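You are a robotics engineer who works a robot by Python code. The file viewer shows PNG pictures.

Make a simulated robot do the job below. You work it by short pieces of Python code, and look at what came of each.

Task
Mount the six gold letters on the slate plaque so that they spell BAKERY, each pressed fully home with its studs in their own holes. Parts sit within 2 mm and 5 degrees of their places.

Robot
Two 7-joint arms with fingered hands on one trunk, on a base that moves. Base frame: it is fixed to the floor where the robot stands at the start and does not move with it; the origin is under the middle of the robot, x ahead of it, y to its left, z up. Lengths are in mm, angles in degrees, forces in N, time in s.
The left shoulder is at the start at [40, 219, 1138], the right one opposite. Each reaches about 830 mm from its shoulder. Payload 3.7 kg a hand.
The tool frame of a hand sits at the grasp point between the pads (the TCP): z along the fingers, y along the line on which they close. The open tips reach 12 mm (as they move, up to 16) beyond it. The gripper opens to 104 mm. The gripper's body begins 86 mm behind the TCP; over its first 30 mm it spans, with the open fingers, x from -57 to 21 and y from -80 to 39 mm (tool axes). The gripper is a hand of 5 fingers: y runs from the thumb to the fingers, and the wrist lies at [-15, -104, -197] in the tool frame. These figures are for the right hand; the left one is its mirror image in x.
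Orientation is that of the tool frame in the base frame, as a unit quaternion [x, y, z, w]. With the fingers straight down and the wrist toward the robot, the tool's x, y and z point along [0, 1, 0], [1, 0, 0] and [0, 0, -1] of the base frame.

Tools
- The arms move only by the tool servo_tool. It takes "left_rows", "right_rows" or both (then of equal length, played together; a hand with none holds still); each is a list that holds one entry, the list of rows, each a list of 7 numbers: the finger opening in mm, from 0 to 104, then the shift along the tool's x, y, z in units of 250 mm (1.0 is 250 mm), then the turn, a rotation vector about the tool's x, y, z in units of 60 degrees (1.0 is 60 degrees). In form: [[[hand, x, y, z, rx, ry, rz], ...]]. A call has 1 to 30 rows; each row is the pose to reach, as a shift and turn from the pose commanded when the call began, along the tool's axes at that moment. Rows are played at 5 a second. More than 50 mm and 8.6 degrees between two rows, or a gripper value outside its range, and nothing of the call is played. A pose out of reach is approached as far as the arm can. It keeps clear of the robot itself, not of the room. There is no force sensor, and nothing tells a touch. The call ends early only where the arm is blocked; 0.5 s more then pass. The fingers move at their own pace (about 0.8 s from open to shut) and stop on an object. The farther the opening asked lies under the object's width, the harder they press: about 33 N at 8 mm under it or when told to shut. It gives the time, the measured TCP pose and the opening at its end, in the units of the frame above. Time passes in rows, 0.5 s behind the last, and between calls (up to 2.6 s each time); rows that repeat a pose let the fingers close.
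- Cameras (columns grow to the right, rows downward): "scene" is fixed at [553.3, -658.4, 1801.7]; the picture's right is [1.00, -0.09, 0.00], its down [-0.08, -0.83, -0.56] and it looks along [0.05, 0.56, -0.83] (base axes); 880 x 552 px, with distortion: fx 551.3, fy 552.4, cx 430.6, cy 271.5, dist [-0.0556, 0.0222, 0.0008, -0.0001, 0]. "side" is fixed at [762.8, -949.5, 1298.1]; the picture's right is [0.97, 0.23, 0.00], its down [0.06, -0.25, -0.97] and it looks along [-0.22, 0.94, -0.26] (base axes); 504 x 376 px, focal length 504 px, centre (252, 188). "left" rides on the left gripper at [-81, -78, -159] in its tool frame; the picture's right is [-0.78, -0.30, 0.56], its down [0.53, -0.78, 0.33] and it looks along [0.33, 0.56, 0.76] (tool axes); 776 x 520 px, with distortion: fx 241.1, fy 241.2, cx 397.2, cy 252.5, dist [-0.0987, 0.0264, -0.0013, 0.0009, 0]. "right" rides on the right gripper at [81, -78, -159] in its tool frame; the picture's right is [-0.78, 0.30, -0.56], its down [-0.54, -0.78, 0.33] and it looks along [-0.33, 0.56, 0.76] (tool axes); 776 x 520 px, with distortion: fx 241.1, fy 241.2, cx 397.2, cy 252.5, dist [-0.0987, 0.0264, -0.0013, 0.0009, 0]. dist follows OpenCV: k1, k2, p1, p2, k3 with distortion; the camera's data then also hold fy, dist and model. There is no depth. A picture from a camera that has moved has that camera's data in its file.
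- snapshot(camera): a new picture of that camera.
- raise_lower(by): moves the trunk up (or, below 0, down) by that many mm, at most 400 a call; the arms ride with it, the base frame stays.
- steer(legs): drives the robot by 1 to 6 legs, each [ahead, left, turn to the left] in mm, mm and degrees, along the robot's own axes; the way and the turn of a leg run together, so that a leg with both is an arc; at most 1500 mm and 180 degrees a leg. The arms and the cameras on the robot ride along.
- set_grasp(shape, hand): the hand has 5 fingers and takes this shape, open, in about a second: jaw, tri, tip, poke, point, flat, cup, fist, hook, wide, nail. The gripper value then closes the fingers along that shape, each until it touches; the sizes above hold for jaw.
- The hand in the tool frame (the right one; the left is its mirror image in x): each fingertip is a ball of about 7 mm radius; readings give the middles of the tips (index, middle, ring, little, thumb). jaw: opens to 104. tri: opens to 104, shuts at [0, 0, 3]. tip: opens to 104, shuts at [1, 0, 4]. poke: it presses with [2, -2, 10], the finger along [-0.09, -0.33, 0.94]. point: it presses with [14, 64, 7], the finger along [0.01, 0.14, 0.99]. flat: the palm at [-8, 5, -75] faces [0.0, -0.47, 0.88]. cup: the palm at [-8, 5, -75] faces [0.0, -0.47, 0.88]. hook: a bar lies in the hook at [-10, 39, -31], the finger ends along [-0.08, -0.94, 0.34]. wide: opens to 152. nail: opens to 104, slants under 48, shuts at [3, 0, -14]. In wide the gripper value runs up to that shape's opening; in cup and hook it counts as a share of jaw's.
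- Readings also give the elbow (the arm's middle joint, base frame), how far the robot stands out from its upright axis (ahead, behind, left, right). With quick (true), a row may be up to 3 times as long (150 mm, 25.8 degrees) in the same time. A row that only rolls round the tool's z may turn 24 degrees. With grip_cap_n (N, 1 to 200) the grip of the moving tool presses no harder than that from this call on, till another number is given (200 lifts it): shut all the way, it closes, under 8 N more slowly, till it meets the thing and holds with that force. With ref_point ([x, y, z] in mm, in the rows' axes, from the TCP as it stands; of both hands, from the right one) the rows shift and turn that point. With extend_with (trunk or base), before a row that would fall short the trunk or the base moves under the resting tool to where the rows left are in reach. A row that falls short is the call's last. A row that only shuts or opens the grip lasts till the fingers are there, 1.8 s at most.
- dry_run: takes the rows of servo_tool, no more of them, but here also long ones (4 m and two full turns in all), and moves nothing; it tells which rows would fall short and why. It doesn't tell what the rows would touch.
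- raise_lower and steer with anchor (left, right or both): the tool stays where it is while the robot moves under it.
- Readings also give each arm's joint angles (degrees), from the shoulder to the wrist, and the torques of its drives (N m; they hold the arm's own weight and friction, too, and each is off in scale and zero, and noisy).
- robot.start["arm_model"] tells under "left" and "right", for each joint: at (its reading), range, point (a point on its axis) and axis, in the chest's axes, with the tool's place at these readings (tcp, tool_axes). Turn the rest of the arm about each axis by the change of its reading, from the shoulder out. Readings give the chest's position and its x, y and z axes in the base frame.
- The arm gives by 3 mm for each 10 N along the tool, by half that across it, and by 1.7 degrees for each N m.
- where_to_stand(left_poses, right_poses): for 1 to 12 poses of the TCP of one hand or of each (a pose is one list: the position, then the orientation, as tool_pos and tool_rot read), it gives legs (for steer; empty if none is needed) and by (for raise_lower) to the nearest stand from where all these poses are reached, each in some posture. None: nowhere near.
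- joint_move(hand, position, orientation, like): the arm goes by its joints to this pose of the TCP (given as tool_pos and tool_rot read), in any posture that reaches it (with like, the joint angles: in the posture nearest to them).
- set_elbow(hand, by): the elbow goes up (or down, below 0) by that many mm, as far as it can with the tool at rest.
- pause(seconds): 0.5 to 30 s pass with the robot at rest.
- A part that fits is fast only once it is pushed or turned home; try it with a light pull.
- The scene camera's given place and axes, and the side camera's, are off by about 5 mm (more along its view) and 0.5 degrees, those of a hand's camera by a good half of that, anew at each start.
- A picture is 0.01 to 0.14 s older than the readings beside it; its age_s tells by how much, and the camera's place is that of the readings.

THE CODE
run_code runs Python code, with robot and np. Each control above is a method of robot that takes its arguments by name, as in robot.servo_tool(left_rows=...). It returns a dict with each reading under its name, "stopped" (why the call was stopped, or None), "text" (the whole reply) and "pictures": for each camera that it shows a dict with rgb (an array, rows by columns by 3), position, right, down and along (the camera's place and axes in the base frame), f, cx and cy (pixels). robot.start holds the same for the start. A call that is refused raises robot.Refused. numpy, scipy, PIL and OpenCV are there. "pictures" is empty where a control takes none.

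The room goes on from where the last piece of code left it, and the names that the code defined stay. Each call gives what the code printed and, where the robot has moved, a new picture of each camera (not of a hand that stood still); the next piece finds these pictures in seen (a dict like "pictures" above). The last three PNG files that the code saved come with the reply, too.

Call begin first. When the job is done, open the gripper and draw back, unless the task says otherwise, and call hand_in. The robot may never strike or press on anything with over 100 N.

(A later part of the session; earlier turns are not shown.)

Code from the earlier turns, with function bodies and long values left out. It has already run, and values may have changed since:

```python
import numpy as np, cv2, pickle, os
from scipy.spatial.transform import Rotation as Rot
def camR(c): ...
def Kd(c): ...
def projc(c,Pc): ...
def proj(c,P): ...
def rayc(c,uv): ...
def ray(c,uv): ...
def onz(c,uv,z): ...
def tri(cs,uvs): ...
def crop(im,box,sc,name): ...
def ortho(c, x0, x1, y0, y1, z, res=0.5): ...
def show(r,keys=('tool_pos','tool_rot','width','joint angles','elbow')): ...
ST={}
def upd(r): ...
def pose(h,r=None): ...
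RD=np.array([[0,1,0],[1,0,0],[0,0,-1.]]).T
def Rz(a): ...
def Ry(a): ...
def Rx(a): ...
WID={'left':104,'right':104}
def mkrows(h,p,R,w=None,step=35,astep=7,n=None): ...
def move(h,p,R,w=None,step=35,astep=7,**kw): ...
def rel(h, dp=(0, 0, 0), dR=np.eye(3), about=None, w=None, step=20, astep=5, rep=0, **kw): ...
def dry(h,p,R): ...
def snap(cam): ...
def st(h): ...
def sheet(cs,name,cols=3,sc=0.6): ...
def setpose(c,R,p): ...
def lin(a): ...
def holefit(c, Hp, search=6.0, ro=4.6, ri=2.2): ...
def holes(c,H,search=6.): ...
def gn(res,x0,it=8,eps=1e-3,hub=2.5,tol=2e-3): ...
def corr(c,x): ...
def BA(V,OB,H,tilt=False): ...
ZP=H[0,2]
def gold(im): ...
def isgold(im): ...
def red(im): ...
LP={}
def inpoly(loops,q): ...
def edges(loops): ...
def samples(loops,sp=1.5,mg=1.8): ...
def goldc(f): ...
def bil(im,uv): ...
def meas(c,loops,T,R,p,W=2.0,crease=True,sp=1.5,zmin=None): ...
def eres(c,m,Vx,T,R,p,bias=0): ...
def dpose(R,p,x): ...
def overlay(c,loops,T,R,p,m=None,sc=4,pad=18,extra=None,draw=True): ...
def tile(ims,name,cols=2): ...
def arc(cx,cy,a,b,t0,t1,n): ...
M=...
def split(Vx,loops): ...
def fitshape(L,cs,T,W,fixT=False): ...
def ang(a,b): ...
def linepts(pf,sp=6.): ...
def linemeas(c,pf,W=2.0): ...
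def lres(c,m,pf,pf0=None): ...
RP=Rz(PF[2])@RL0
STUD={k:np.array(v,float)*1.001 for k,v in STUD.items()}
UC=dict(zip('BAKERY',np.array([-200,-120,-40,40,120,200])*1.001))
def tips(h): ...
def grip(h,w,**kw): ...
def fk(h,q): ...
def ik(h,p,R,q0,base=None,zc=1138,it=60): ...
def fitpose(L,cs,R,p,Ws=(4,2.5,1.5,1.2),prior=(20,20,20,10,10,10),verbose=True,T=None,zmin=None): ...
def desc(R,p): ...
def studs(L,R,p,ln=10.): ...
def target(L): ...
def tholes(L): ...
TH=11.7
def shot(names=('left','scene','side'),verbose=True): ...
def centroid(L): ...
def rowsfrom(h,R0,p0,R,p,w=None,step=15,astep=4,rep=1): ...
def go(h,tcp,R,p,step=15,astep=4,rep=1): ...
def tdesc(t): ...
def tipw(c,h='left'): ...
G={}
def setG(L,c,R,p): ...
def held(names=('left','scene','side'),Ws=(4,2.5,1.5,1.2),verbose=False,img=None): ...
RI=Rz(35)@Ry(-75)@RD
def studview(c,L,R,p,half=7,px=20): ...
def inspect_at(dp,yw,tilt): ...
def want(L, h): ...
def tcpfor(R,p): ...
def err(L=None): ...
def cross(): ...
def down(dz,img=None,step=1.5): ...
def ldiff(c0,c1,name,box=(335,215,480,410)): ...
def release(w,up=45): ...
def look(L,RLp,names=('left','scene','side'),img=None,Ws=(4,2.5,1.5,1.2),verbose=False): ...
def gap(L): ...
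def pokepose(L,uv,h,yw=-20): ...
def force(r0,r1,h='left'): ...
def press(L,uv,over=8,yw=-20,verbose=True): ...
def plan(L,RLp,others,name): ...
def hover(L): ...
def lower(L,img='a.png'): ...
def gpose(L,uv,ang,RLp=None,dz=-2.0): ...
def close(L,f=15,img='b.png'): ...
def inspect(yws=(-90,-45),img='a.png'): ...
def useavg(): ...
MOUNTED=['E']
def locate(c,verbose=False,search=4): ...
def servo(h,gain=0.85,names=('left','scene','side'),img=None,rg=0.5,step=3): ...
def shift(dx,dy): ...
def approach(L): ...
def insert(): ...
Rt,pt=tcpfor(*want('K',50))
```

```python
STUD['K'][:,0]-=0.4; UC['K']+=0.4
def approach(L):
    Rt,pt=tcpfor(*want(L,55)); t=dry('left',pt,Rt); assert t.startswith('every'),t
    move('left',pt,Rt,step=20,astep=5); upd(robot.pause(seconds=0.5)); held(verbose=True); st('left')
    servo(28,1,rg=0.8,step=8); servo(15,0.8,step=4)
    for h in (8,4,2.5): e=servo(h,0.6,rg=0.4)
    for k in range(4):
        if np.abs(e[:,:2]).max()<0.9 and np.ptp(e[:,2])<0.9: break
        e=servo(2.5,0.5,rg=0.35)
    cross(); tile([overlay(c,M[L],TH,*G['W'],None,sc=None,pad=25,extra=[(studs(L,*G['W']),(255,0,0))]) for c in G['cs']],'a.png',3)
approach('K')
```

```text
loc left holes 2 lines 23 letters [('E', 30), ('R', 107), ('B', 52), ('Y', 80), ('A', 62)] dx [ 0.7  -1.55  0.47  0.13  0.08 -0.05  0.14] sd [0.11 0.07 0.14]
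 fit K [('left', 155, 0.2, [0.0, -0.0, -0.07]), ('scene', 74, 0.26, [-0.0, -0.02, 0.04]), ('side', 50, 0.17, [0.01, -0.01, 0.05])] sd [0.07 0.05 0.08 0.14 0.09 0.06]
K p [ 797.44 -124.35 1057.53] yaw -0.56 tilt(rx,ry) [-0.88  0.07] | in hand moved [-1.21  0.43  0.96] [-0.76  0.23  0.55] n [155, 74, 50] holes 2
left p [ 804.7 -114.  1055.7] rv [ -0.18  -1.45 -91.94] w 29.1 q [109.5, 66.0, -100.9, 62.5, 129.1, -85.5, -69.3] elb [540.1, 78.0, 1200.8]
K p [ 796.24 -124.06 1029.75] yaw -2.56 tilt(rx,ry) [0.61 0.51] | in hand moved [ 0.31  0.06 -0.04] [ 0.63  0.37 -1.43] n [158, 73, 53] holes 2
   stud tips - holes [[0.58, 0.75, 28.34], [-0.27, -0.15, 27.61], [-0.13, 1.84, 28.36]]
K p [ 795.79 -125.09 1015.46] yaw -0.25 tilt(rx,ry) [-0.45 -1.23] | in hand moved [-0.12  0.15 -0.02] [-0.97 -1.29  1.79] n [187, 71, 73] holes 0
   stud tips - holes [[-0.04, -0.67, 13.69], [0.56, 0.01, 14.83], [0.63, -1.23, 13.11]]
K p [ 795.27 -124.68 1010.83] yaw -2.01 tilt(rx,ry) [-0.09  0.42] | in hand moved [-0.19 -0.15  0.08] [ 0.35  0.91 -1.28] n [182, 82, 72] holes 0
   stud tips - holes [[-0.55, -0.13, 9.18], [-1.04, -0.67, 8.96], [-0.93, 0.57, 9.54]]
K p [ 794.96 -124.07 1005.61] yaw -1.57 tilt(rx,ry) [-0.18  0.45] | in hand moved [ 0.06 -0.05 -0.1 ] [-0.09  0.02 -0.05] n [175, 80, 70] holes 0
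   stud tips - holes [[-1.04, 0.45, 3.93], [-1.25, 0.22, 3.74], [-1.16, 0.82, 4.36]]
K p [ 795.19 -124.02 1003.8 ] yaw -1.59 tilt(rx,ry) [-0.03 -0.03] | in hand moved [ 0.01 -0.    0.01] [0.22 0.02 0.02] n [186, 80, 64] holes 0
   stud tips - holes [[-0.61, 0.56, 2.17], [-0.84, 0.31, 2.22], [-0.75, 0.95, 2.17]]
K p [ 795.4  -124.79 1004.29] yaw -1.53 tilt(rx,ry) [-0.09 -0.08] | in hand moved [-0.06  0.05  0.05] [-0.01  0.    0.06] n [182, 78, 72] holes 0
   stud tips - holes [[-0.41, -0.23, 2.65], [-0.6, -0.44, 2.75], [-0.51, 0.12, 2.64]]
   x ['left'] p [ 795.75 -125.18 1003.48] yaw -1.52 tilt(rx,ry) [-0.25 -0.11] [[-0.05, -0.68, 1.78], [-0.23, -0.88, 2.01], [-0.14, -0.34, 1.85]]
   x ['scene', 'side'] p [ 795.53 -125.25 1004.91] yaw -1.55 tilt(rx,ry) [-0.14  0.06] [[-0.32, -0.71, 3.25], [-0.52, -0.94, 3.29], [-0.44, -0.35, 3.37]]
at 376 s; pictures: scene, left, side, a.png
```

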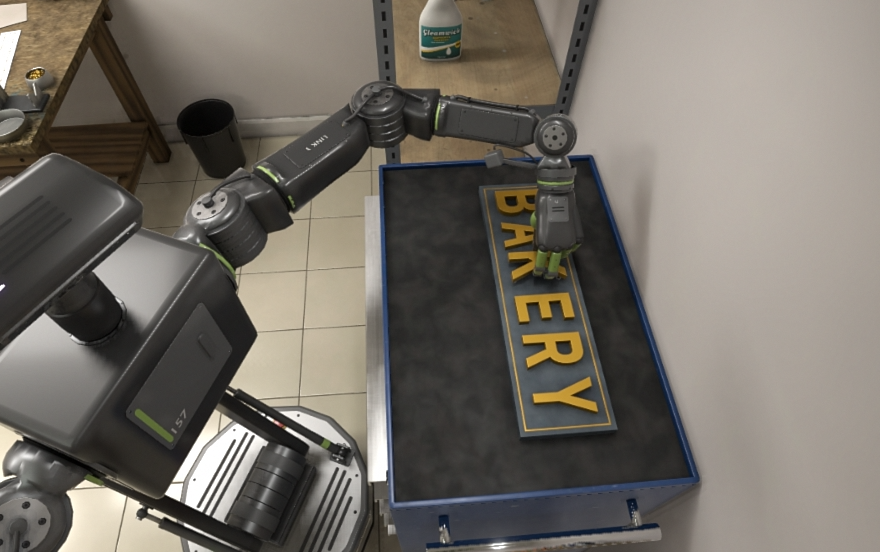

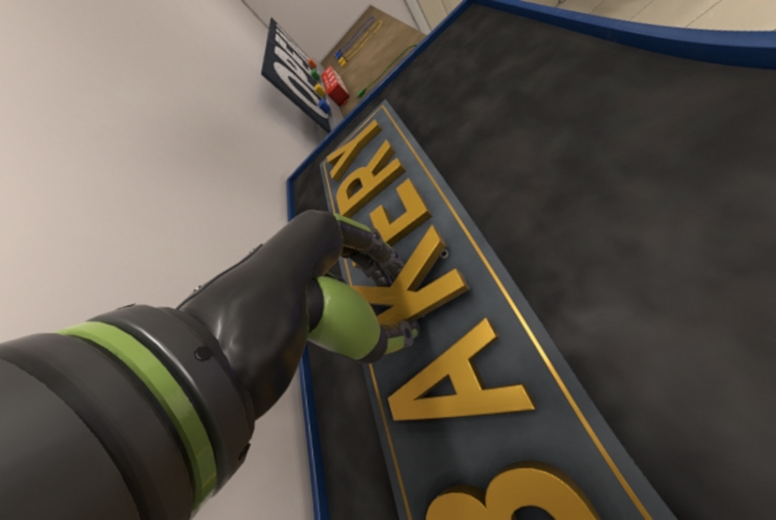

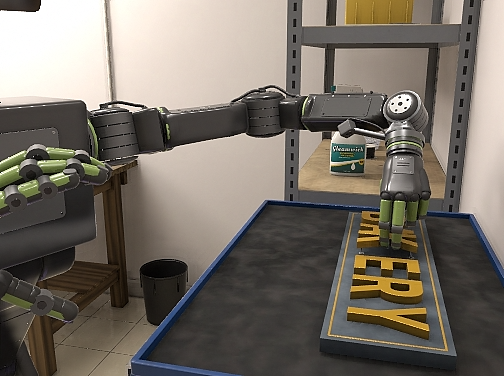

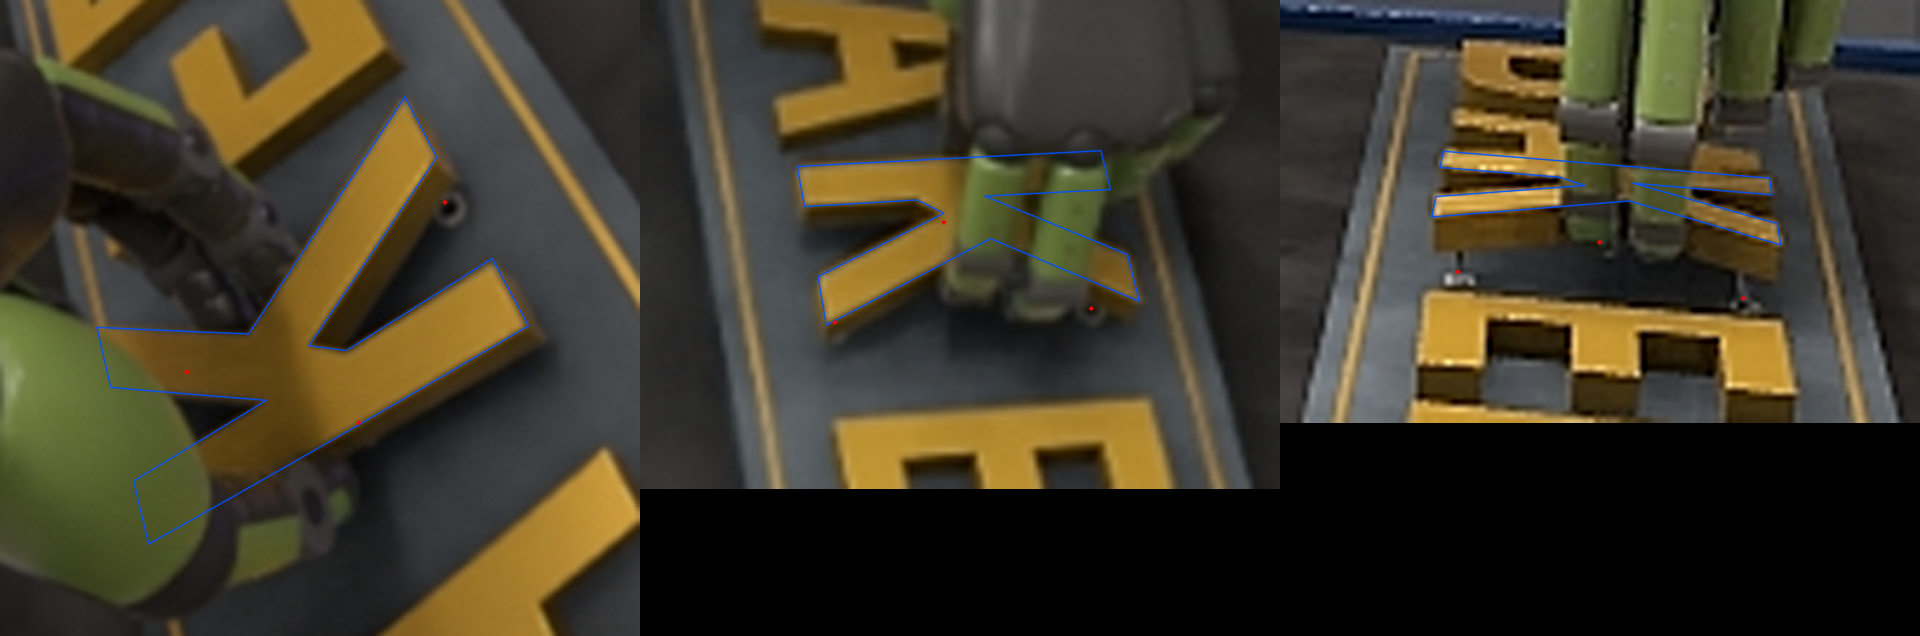

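```python
insert()
```

```text
K p [ 796.15 -124.68 1001.84] yaw -1.06 tilt(rx,ry) [-0.15  0.02] | in hand moved [ 0.05 -0.05 -0.05] [-0.1  -0.06 -0.05] n [188, 74, 59] holes 0
   stud tips - holes [[0.14, -0.14, 0.17], [0.25, -0.03, 0.25], [0.32, -0.13, 0.27]]
K p [ 796.46 -124.86 1000.2 ] yaw -0.13 tilt(rx,ry) [-0.05 -0.24] | in hand moved [ 0.21 -0.41 -0.26] [ 0.09 -0.24  0.97] n [185, 78, 62] holes 0
   asked -2.5 got [ 0.11  0.22 -1.37] [ 0.01 -0.01 -0.04] tq [10.6, -3.24, 6.59, -0.51, 0.71, 0.14, 0.02]
   stud tips - holes [[0.22, -0.28, -1.43], [0.9, 0.48, -1.24], [0.96, -0.93, -1.57]]
K p [ 796.72 -124.58  997.82] yaw -0.58 tilt(rx,ry) [-0.57  1.82] | in hand moved [0.43 0.1  0.27] [-0.45  2.01 -0.32] n [177, 77, 55] holes 0
   asked -2.5 got [-0.16  0.17 -2.67] [-0.08  0.05 -0.12] tq [9.54, -3.53, 6.1, -0.24, 0.7, 0.29, 0.03]
   stud tips - holes [[-0.15, -0.2, -3.99], [0.25, 0.25, -4.9], [0.35, -0.53, -2.36]]
at 379 s; pictures: scene, left, side, a.png
```

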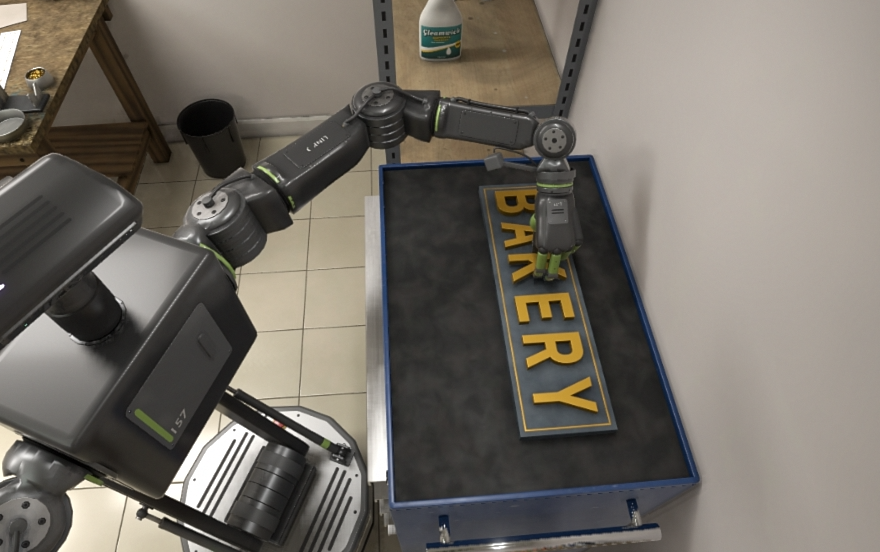

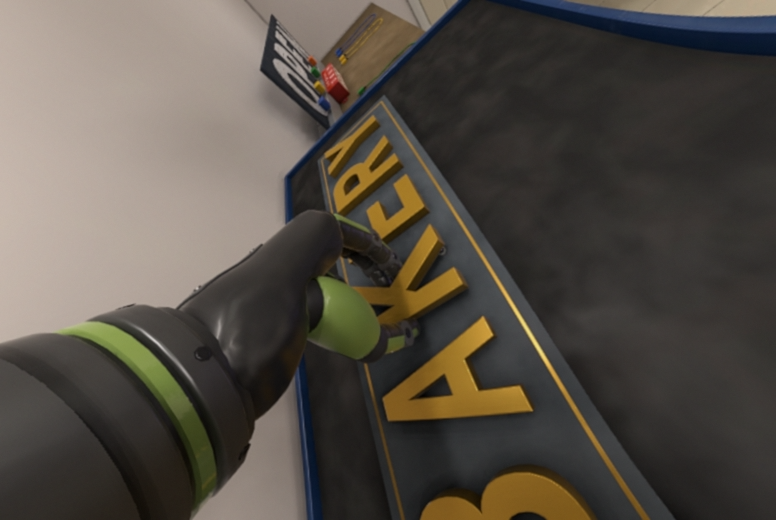

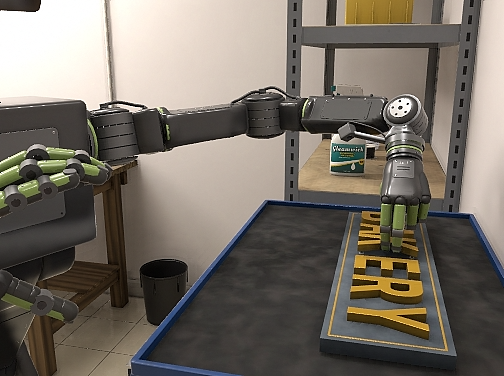

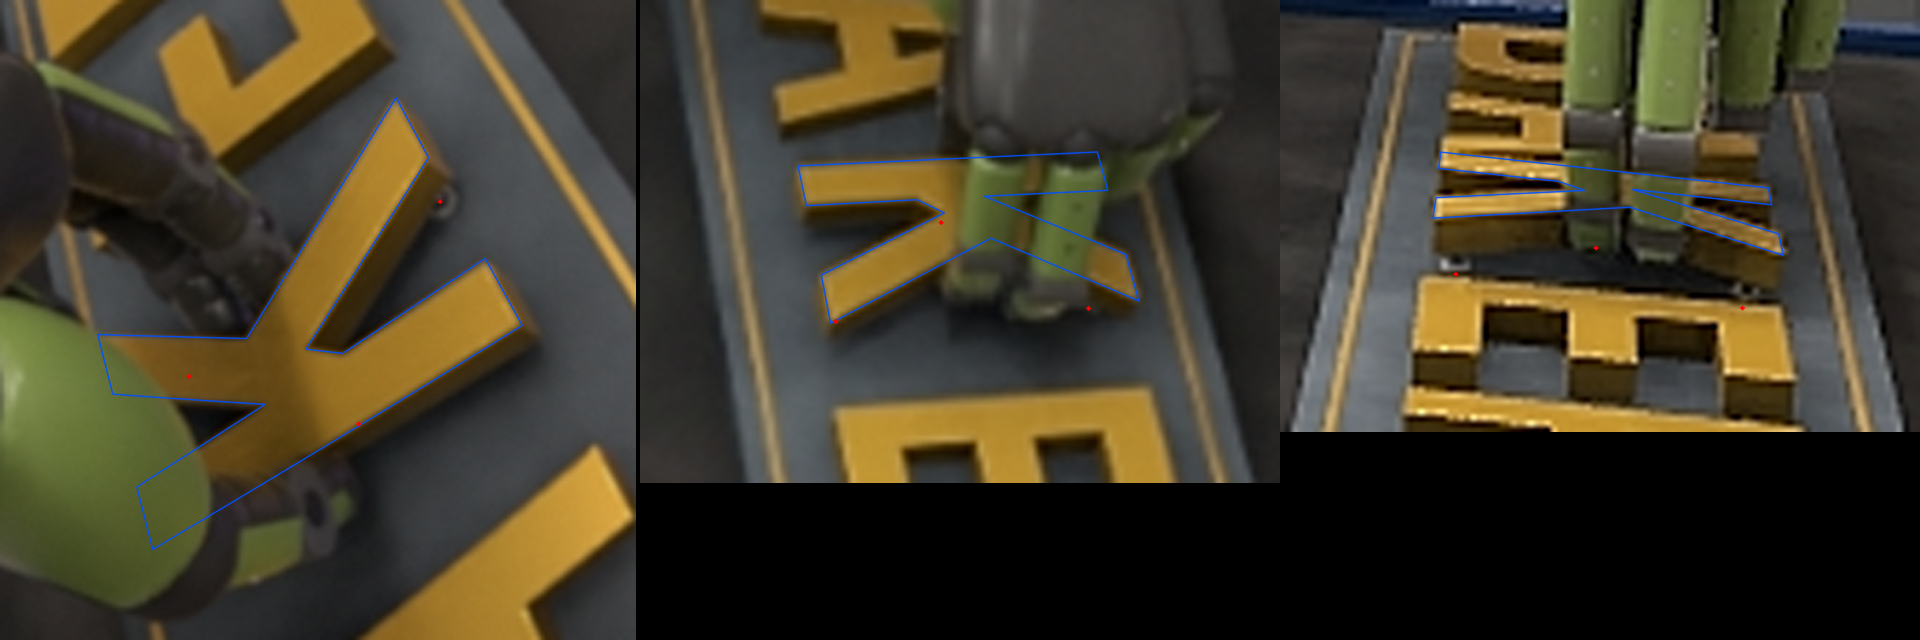

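```python
R0,p0=G['tcp']; go('left',G['tcp'],Rz(-0.4)@R0,p0+[-0.4,0,-2],step=1,rep=2); held(Ws=(2.5,1.5,1.2)); e=err()
```

```text
K p [ 795.44 -124.75  995.34] yaw -1.75 tilt(rx,ry) [-0.44 -0.72] | in hand moved [-0.46  0.19 -0.43] [ 0.03 -2.6  -0.73] n [149, 72, 64] holes 0
   stud tips - holes [[-0.04, -0.33, -6.42], [-0.37, -0.69, -5.66], [-0.27, 0.18, -6.68]]
at 380 s; pictures: scene, side
```

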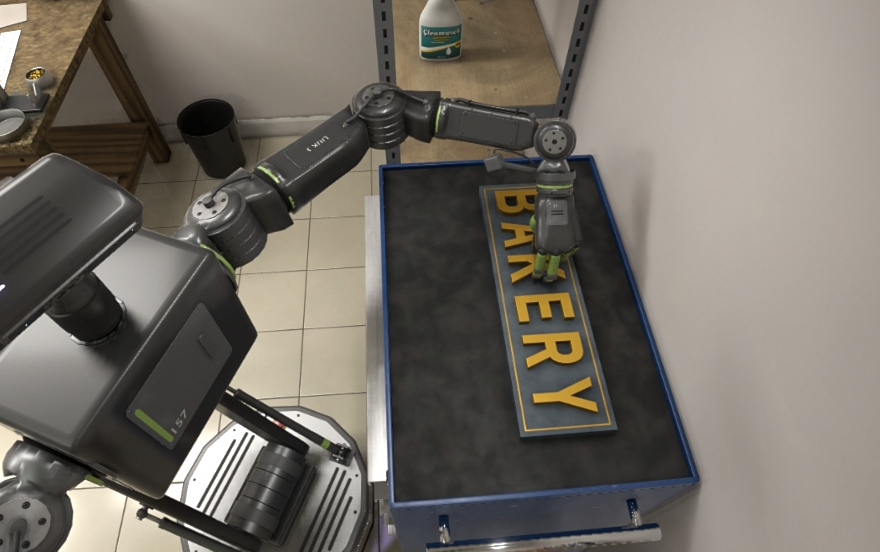

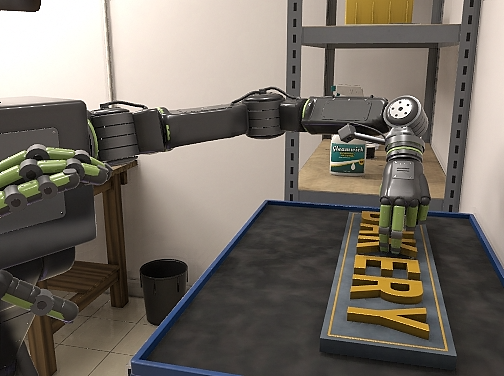

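```python
release(48); look('K',(target('K')[0],target('K')[1]+[0,0,1])); gap('K'); MOUNTED.append('K')
move('left',[700,-100,1060],Rz(-20)@RD); upd(robot.pause(seconds=0.5))
def survey(names=('left','scene','side')):
    cs=shot(names,False)
    for L in 'BAKERY':
        R,p,ms=fitpose(L,cs,*target(L),verbose=False); LP[L]=(R,p); d=studs(L,R,p,0)-tholes(L)
        print(L,'centre off',(p-target(L)[1])@RP,'turn',Rot.from_matrix(RP.T@R).as_rotvec(degrees=True),'gap at studs',d[:,2],[len(m) for c,m in ms])
    return cs
cs=survey()
```

```text
width 48.0
K p [ 795.79 -124.49  991.54] yaw -1.49 tilt(rx,ry) [ 0.26 -0.39] [189, 98, 91]
   stud roots - holes [[0.02, 0.15, 0.02], [-0.15, -0.03, 0.13], [-0.06, 0.47, -0.41]]
B centre off [ 0.69 -0.34  0.45] turn [0.2  0.42 0.07] gap at studs [0.52 0.66 0.27] [69, 70, 97]
A centre off [ 0.21  0.15 -0.02] turn [-0.17 -0.35 -0.07] gap at studs [-0.05 -0.13  0.1 ] [61, 41, 72]
K centre off [-0.21  0.2   0.02] turn [ 0.13  0.6  -0.2 ] gap at studs [ 0.23 -0.05 -0.23] [139, 144, 90]
E centre off [-0.12 -0.04  0.22] turn [-0.2   0.13  0.51] gap at studs [0.15 0.39 0.19] [182, 72, 109]
R centre off [0.   0.19 0.1 ] turn [ 0.07  0.3  -0.1 ] gap at studs [0.24 0.15 0.01] [269, 76, 149]
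Y centre off [0.28 0.03 0.  ] turn [ 0.04  0.57 -0.17] gap at studs [ 0.23 -0.02 -0.17] [187, 61, 112]
at 387 s; pictures: scene, left, side
```

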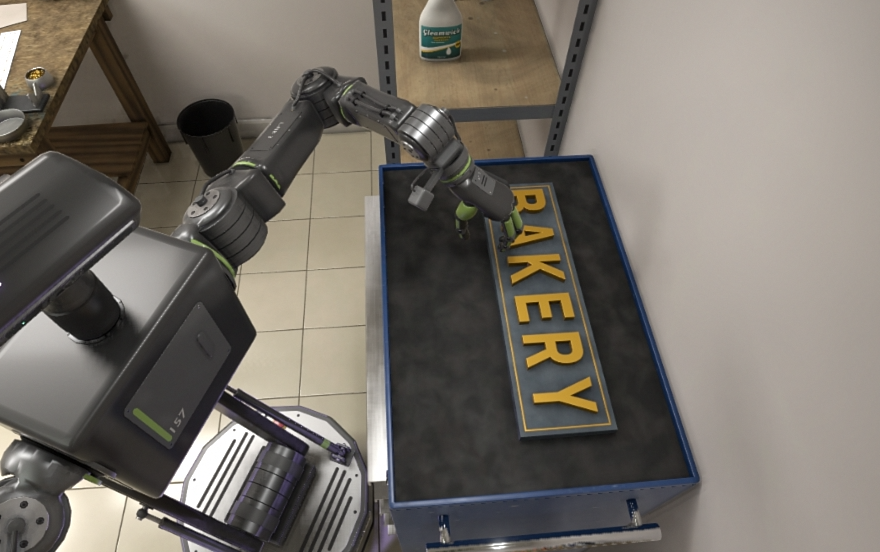

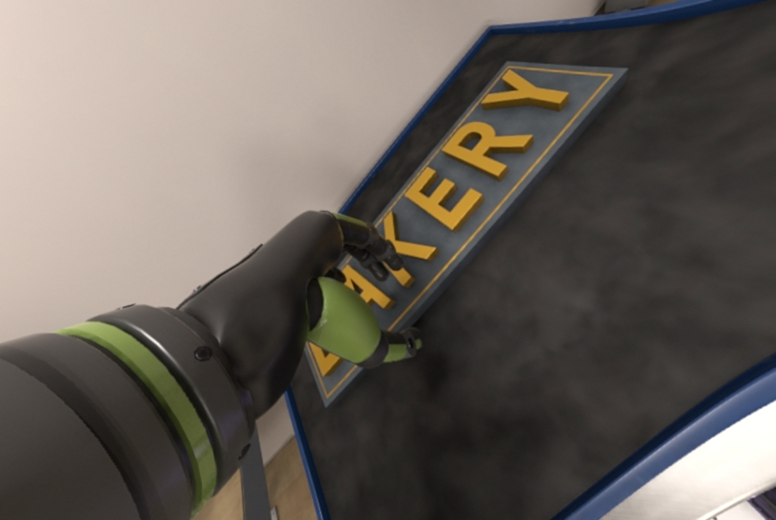

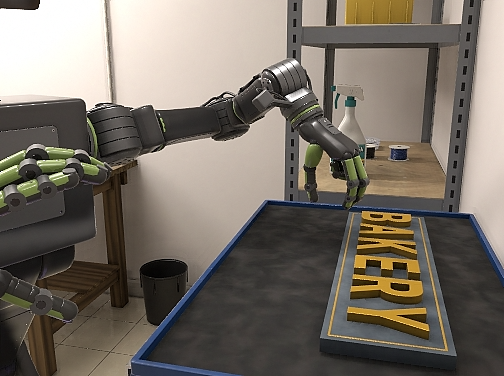

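```python
upd(robot.set_grasp(shape='poke',hand='left'))
PP={'B':[(-21,-20),(-10,39),(20.5,-13)],'A':[(-18,-30),(0,39),(13,-14)],'K':[(-20,0),(14,40),(16.5,-40)],'E':[(-18,37),(-18,-37),(12,0)],'R':[(-21,30),(-21.5,-38),(17.5,13)],'Y':[(-18,40),(0,-38),(18,40)]}
Rt,pt=pokepose('B',PP['B'][0],40,-30); move('left',pt,Rt,step=25)
for L in 'BAK':
    for uv in PP[L]: press(L,uv,over=9,yw=-30)
st('left')
```

```text
B (-21, -20) asked dz -11.9 got -2.0 tcp over contact 0.9 ball [-20.07 -20.86   7.27] F [ -2.97  -2.73 -15.38] [-2.3, -1.3, 3.4]
B (-10, 39) asked dz -12.6 got -2.9 tcp over contact 0.7 ball [-9.46 38.91  7.19] F [ -3.33  -1.41 -13.88] [-1.9, -1.1, 3.3]
B (20.5, -13) asked dz -11.9 got -2.1 tcp over contact 0.8 ball [ 21.68 -12.94   7.89] F [ -3.95  -2.42 -15.96] [-1.9, 0.2, 2.7]
A (-18, -30) asked dz -11.5 got -1.7 tcp over contact 0.8 ball [-17.26 -29.73   7.85] F [ -3.87  -0.69 -15.23] [-1.8, -0.5, 2.7]
A (0, 39) asked dz -11.9 got -2.7 tcp over contact 0.3 ball [ 0.16 37.72  7.54] F [ -3.48  -1.34 -12.64] [-2.8, -1.9, 2.5]
A (13, -14) asked dz -12.5 got -3.0 tcp over contact 0.5 ball [ 13.75 -15.64   6.69] F [ -0.47  -0.32 -13.45] [-1.9, -0.5, 3.6]
K (-20, 0) asked dz -11.8 got -1.7 tcp over contact 1.1 ball [-19.42   0.26   8.49] F [ -2.93  -3.16 -15.27] [-2.2, 0.4, 2.4]
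K (14, 40) asked dz -11.6 got -2.3 tcp over contact 0.3 ball [15.2  38.61  8.07] F [ -2.28  -0.64 -13.1 ] [-3.1, -1.3, 2.0]
K (16.5, -40) asked dz -11.2 got -2.5 tcp over contact -0.3 ball [ 17.27 -41.77   7.57] F [ -2.01   1.69 -12.14] [-2.4, -2.4, 1.9]
left p [ 755.8 -139.2 1013.1] rv [  0.     0.   -29.84] w 0.0 q [89.4, 83.4, -79.4, 110.2, 78.7, -65.3, 24.6] elb [477.1, 142.9, 1162.1]
at 447 s; pictures: scene, left, side
```

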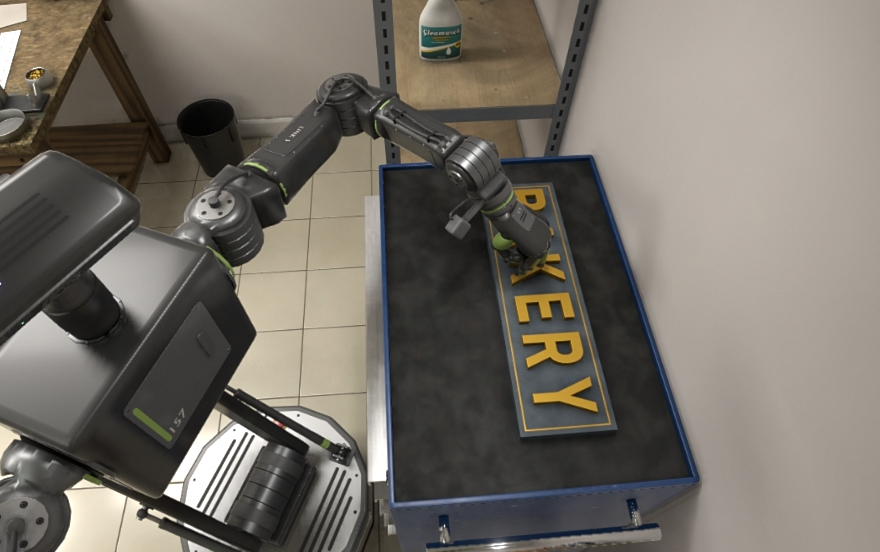

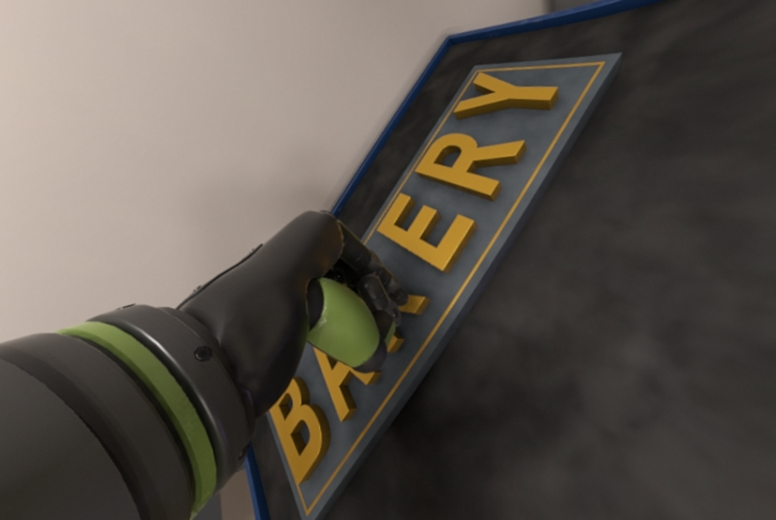

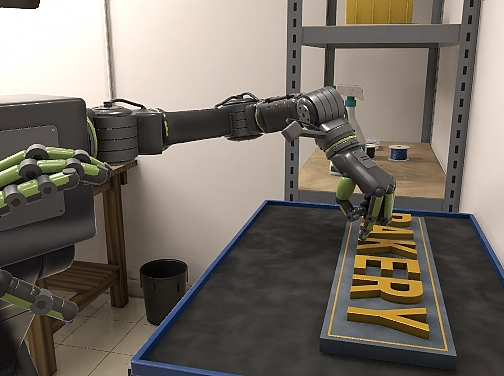

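```python
for L in 'ERY':
    for uv in PP[L]: press(L,uv,over=9,yw=-30)
move('left',[700,-200,1060],Rz(-20)@RD); upd(robot.pause(seconds=0.5)); cs=survey()
```

```text
OFF left 4.125390784060988 0.0014555616547392287 n about the tool's z of: [90.0, -150.0]
trunk travel left (down, up): [-397.0, 75.0]
robot x, y, heading: [165.5, -297.6, -25.1]
stands out: [600.0, 346.0, 570.0, 583.0]
chest position: [167.3, -297.3, 1159.1]
chest axes: [[0.9048, -0.4258, -0.002], [0.4258, 0.9048, -0.0002], [0.0019, -0.0007, 1.0]]
E (-18, 37) asked dz -11.2 got -2.1 tcp over contact 0.0 ball [-17.54  36.86   7.51] F [ -5.04  -1.28 -14.49] [-3.2, -1.9, 2.3]
E (-18, -37) asked dz -12.1 got -2.9 tcp over contact 0.2 ball [-15.86 -37.57   6.58] F [ -4.07   0.53 -16.45] [-3.2, -0.6, 3.4]
E (12, 0) asked dz -12.5 got -3.2 tcp over contact 0.3 ball [11.37 -1.34  8.2 ] F [ -2.22  -3.03 -13.27] [-2.6, -1.4, 1.9]
R (-21, 30) asked dz -11.3 got -2.1 tcp over contact 0.2 ball [-20.43  28.24   8.36] F [ -1.53   1.67 -12.18] [-2.5, -1.6, 1.6]
R (-21.5, -38) asked dz -11.8 got -2.5 tcp over contact 0.3 ball [-20.21 -38.86   6.71] F [ -1.89   1.61 -13.35] [-1.8, -1.1, 3.4]
R (17.5, 13) asked dz -12.4 got -2.7 tcp over contact 0.8 ball [17.52 12.63  8.18] F [ -2.55  -0.18 -14.66] [-1.6, -1.4, 2.4]
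Y (-18, 40) asked dz -12.2 got -2.6 tcp over contact 0.6 ball [-17.63  39.36   8.7 ] F [ -1.16  -1.23 -14.31] [-3.0, -1.2, 1.7]
Y (0, -38) asked dz -12.8 got -3.4 tcp over contact 0.4 ball [  1.33 -38.16   6.9 ] F [ -1.33   0.26 -14.53] [-2.0, -0.7, 3.3]
Y (18, 40) asked dz -11.9 got -2.0 tcp over contact 0.9 ball [18.86 40.03  8.32] F [ -1.97   1.18 -11.83] [-1.7, -0.6, 2.4]
B centre off [ 0.63 -0.3   0.74] turn [0.15 0.45 0.11] gap at studs [0.84 0.92 0.56] [120, 136, 96]
A centre off [-0.01 -0.17  0.39] turn [ 0.28  0.13 -0.26] gap at studs [0.29 0.59 0.3 ] [88, 49, 63]
K centre off [ 0.64 -0.23  0.62] turn [ 0.61  0.7  -0.26] gap at studs [0.87 0.86 0.01] [96, 91]
E centre off [-0.07  0.02  0.14] turn [-0.37  0.55  0.72] gap at studs [ 0.11  0.55 -0.01] [134, 75, 124]
R centre off [ 0.11 -0.11  0.23] turn [-0.02  0.27 -0.05] gap at studs [0.32 0.34 0.13] [211, 80, 145]
Y centre off [-0.04  0.02  0.13] turn [ 0.02  1.09 -0.09] gap at studs [ 0.53  0.12 -0.23] [167, 61, 106]
at 509 s; pictures: scene, left, side
```

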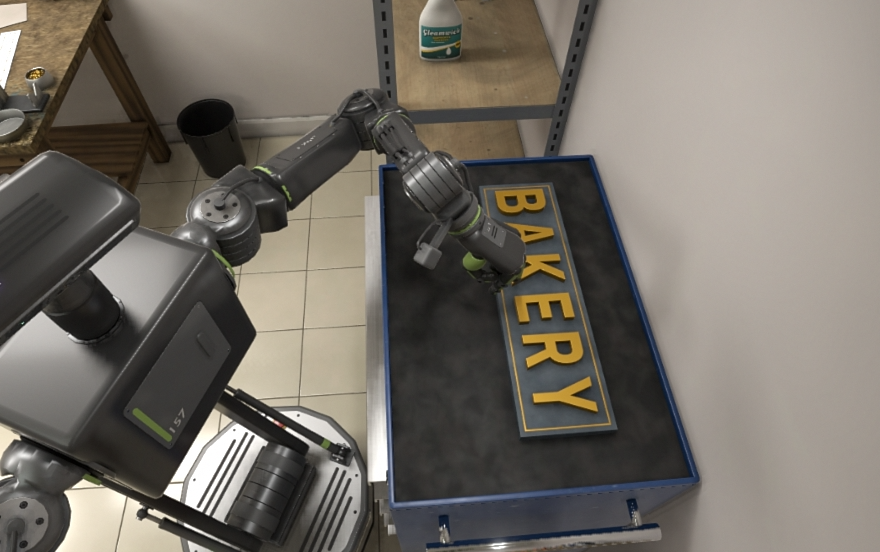

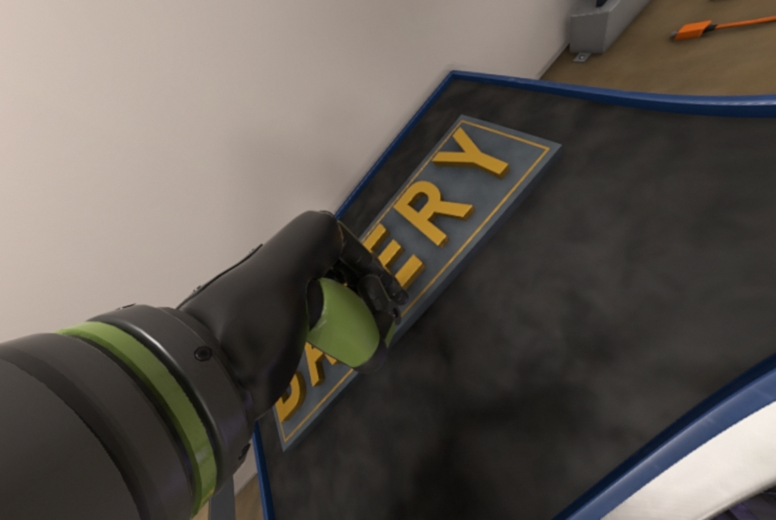

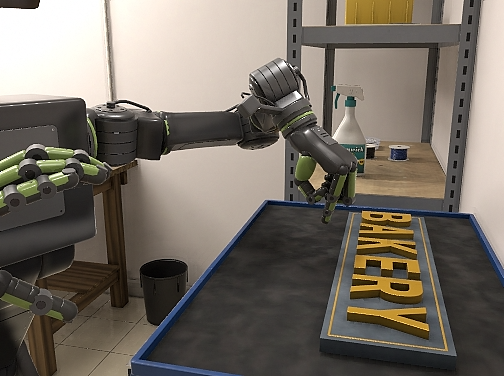

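```python
move('left',[600,60,1100],Rz(-30)@RD)
ims=[];allc=[]
for pc in ([560,-400,1075],[560,-270,1075]):
    pr=np.array(pc)-RI@[81,-78,-159]; t=dry('right',pr,RI); a=ik('right',pr,RI,ST['r']['right_joint angles']); print(t[:150],np.round(a[0]),a[1],a[3])
```

```text
every row is in reach
right fingertips at the last pose, as now bent (base frame): [[762.0, -354.0, 1159.0], [772.0, -368.0, 1163.0], [779.0, -384.0,  [  54.    8.  -57.   83. -150.   -5. -160.] 9.532931148469529e-14 [ 334.35 -646.45  983.37]
every row is in reach
right fingertips at the last pose, as now bent (base frame): [[762.0, -224.0, 1160.0], [772.0, -237.0, 1163.0], [779.0, -253.0,  [  45.  -14.  -52.   77. -162.    2. -168.] 3.011226127173514e-13 [ 350.21 -524.89  955.39]
at 511 s; pictures: scene, left, side
```

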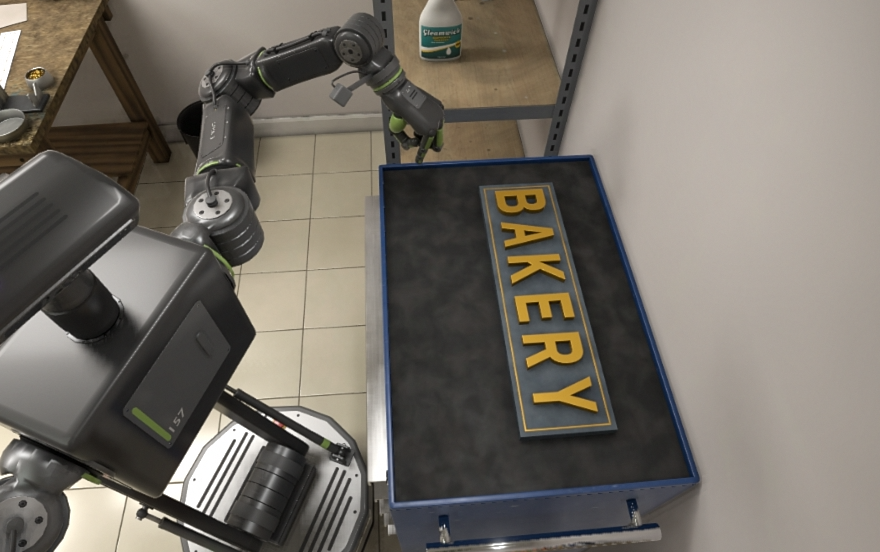

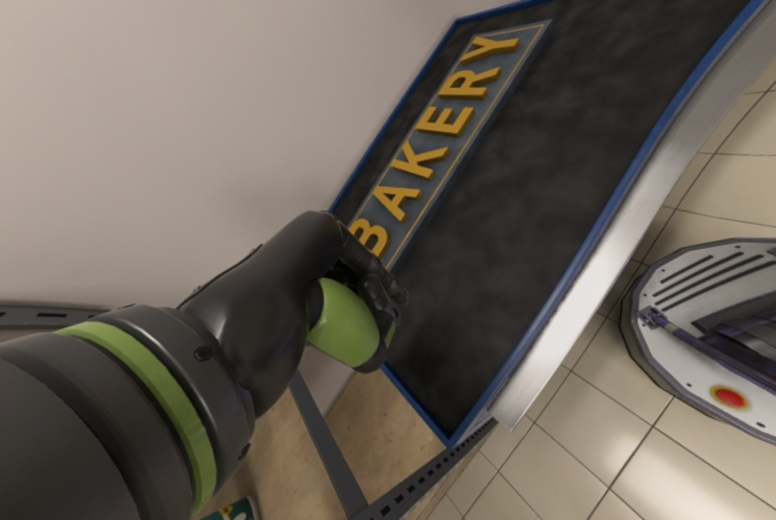

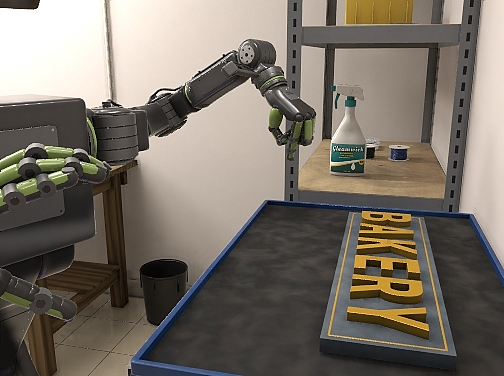

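```python
Rv=Rz(-20)@Ry(-50)@RD; LV=[]
for y in (20,-90,-200,-310):
    p=np.array([790,y,1055.]); t=dry('left',p,Rv); a=ik('left',p,Rv,ST['r']['left_joint angles'])
    if not t.startswith('every') or a[3][2]<1070: print('skip',y,t[:200],a); continue
    move('left',p,Rv,step=25); upd(robot.pause(seconds=0.5)); st('left'); LV.append(locate(snap('left'),True))
cs=LV+shot(('scene','side'),False)
for L in 'BAKERY':
    R,p,ms=fitpose(L,cs,*target(L),verbose=False); LP[L]=(R,p); d=studs(L,R,p,0)-tholes(L)
    print(L,'centre off',(p-target(L)[1])@RP,'turn',Rot.from_matrix(RP.T@R).as_rotvec(degrees=True),'gap at studs',d[:,2],[len(m) for c,m in ms])
def virt(c,tgt,f=900,w=900,h=330):
    d=tgt-c['position']; d/=np.linalg.norm(d); ex=np.cross(d,[0,0,1]); ex/=np.linalg.norm(ex); ey=np.cross(d,ex)
    A,B=np.meshgrid(np.arange(w)-w/2,np.arange(h)-h/2); Pw=c['position']+100*(d+A[...,None]/f*ex+B[...,None]/f*ey)
    uv=proj(c,Pw).astype(np.float32); im=cv2.remap(c['rgb'],uv[...,0],uv[...,1],cv2.INTER_CUBIC); return (255*(im/255.)**0.75).astype(np.uint8)
tile([virt(c,np.array([780,c['position'][1]-30,ZP+5])) for c in LV],'a.png',2)
```

```text
left p [ 789.5   19.  1054.3] rv [ -8.82 -49.5  -18.99] w 0.0 q [113.7, 118.2, -113.1, 112.1, 70.6, -5.4, 8.4] elb [310.5, 194.3, 1095.3]
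 loc left holes 0 lines 11 letters [('E', 110), ('R', 85), ('B', 116), ('Y', 32), ('A', 96), ('K', 124)] dx [ 0.91 -1.61 -1.37  0.06  0.28  0.    0.18] sd [0.18 0.09 0.09]
left p [ 790.3  -90.8 1056.4] rv [ -8.57 -49.24 -18.49] w 0.0 q [154.6, 122.3, -143.6, 124.6, 29.1, -30.7, 36.5] elb [364.9, 157.4, 1004.1]
 loc left holes 0 lines 12 letters [('E', 106), ('R', 122), ('B', 121), ('Y', 71), ('A', 79), ('K', 124)] dx [ 1.74  1.56 -1.24 -0.04  0.22  0.01  0.18] sd [0.14 0.1  0.08]
left p [ 789.9 -201.1 1053.9] rv [ -8.49 -49.36 -19.  ] w 0.0 q [132.5, 83.0, -146.4, 129.2, -13.1, -50.0, 105.3] elb [470.1, 147.3, 1174.6]
 loc left holes 0 lines 15 letters [('E', 116), ('R', 113), ('B', 62), ('Y', 77), ('A', 88), ('K', 143)] dx [ 1.37  0.28 -1.18  0.07  0.19 -0.01  0.17] sd [0.11 0.1  0.06]
left p [ 792.  -309.1 1055.5] rv [ -8.91 -49.25 -18.91] w 0.0 q [107.0, 61.1, -121.9, 125.2, -7.5, -67.5, 108.9] elb [558.4, 58.9, 1197.5]
 loc left holes 0 lines 16 letters [('E', 107), ('R', 94), ('Y', 85), ('A', 20), ('K', 76)] dx [ 1.51 -0.44 -0.86  0.05  0.21 -0.07  0.16] sd [0.1  0.11 0.08]
B centre off [ 0.04 -0.03 -0.03] turn [0.15 0.13 0.18] gap at studs [-0.04  0.1  -0.1 ] [200, 261, 124, 125, 26]
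A centre off [ 0.05 -0.03 -0.03] turn [-0.08  0.11 -0.02] gap at studs [ 0.04 -0.09 -0.05] [166, 117, 195, 47, 85, 22]
K centre off [ 0.05 -0.1   0.08] turn [ 0.02  0.11 -0.24] gap at studs [0.12 0.06 0.04] [262, 255, 239, 197, 134, 50]
E centre off [-0.19 -0.02  0.04] turn [-0.04 -0.16  0.46] gap at studs [-0.04  0.01  0.08] [232, 233, 178, 207, 22, 82]
R centre off [-0.13  0.11  0.13] turn [ 0.1  -0.03  0.  ] gap at studs [0.17 0.05 0.16] [155, 265, 199, 159, 52, 159]
Y centre off [-0.09 -0.04  0.18] turn [ 0.15 -0.22 -0.18] gap at studs [0.2  0.08 0.36] [49, 132, 193, 162, 58, 110]
at 521 s; pictures: scene, left, side, a.png
```

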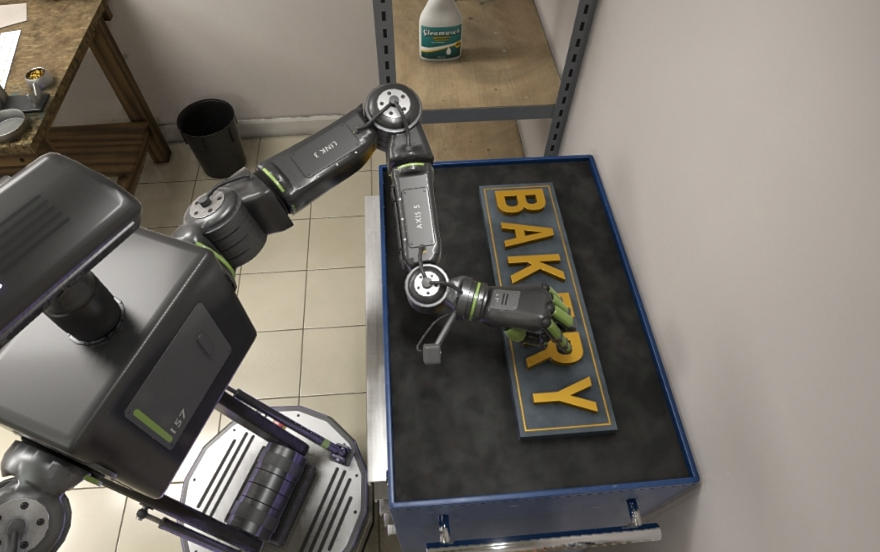

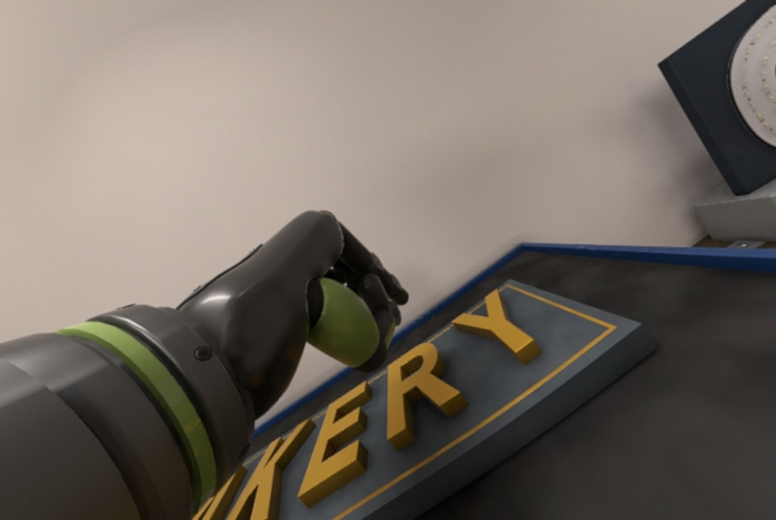

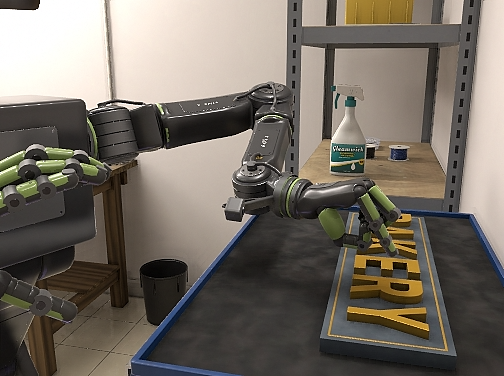

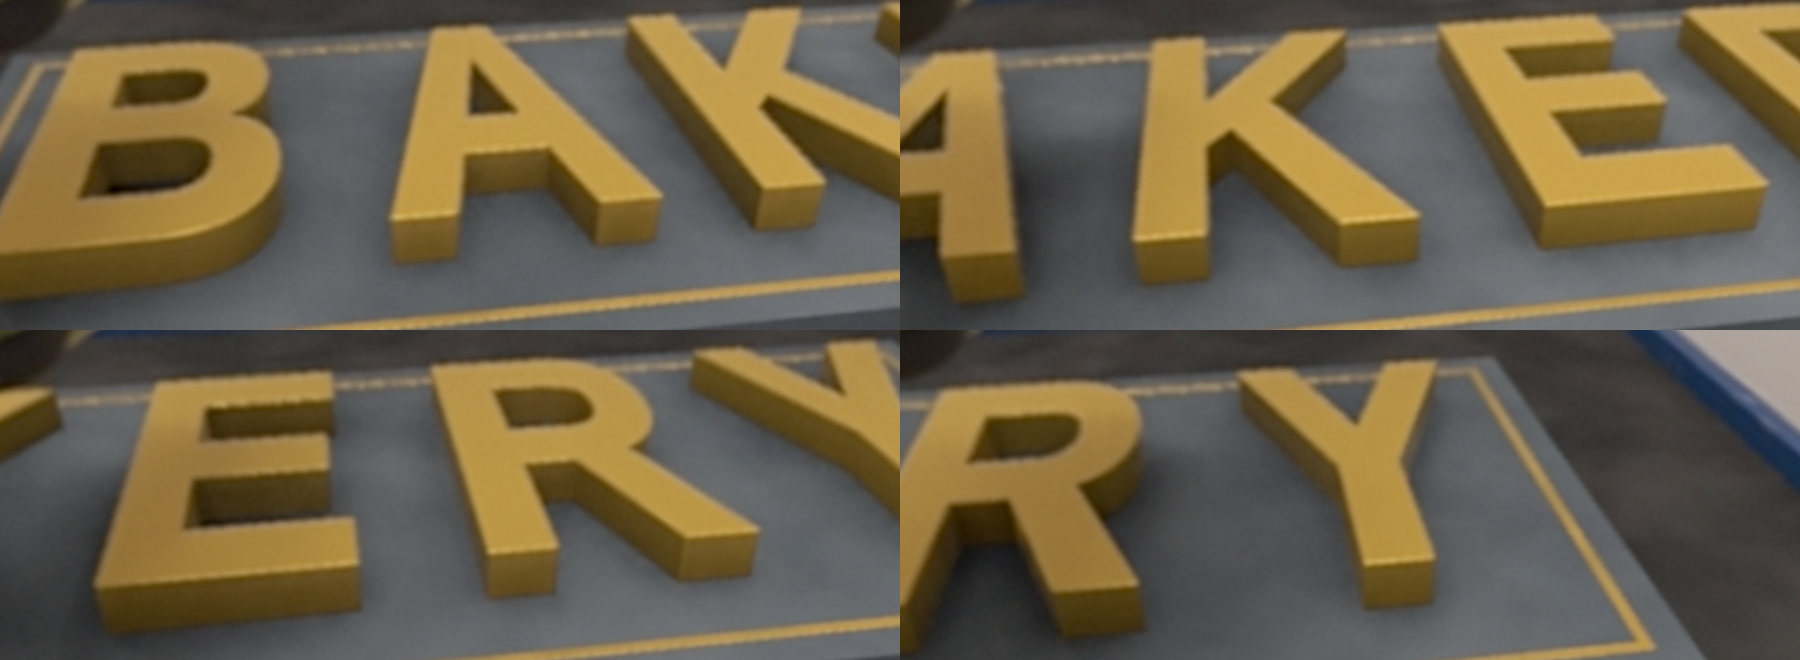

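```python
p=np.array([790,-230,1090.]); print(dry('left',p,Rz(-20)@Ry(-25)@RD)[:40]); move('left',p,Rz(-20)@Ry(-25)@RD,step=25); st('left')
move('left',[795,-200,1070],Rz(-1.2)@RD,step=25); st('left')
upd(robot.set_grasp(shape='tri',hand='left')); WID['left']=104
LP['E']=target('E'); MOUNTED.remove('E')
pg,Rg=gpose('E',(-4,0),0,dz=1.0)
move('left',pg+[0,0,25],Rg,step=12); upd(robot.pause(seconds=0.5)); c=locate(snap('left'))
go('left',c['tcp'],Rg,pg+[0,0,12],step=5); c=locate(snap('left'))
go('left',c['tcp'],Rg,pg+[0,0,5],step=4); c=locate(snap('left'))
go('left',c['tcp'],Rg,pg,step=3); R,p=look('E',LP['E']); print(((tipw(G['cs'][0])-p)@R)[[0,1,4]]); gap('E')
```

```text
every row is in reach
left fingertips at
left p [ 787.9 -230.6 1089.6] rv [ -4.27 -25.13 -19.3 ] w 0.0 q [128.5, 72.8, -120.6, 120.7, 46.6, -55.8, 68.9] elb [507.0, 113.9, 1220.6]
left p [ 794.6 -199.  1068. ] rv [-0.24  0.08 -1.38] w 0.0 q [127.9, 61.3, -118.8, 102.4, 75.0, -74.0, 65.1] elb [533.6, 68.9, 1254.1]
E p [ 793.97 -204.23  991.89] yaw -0.84 tilt(rx,ry) [-0.06 -0.05] [176, 50, 78]
[[  5.87  60.45  -2.67]
 [-12.02  60.92  -3.55]
 [ -4.71 -56.86  -0.75]]
   stud roots - holes [[-0.35, 0.21, 0.28], [-0.28, -0.17, 0.22], [-0.12, -0.03, 0.29]]
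at 536 s; pictures: scene, left, side
```

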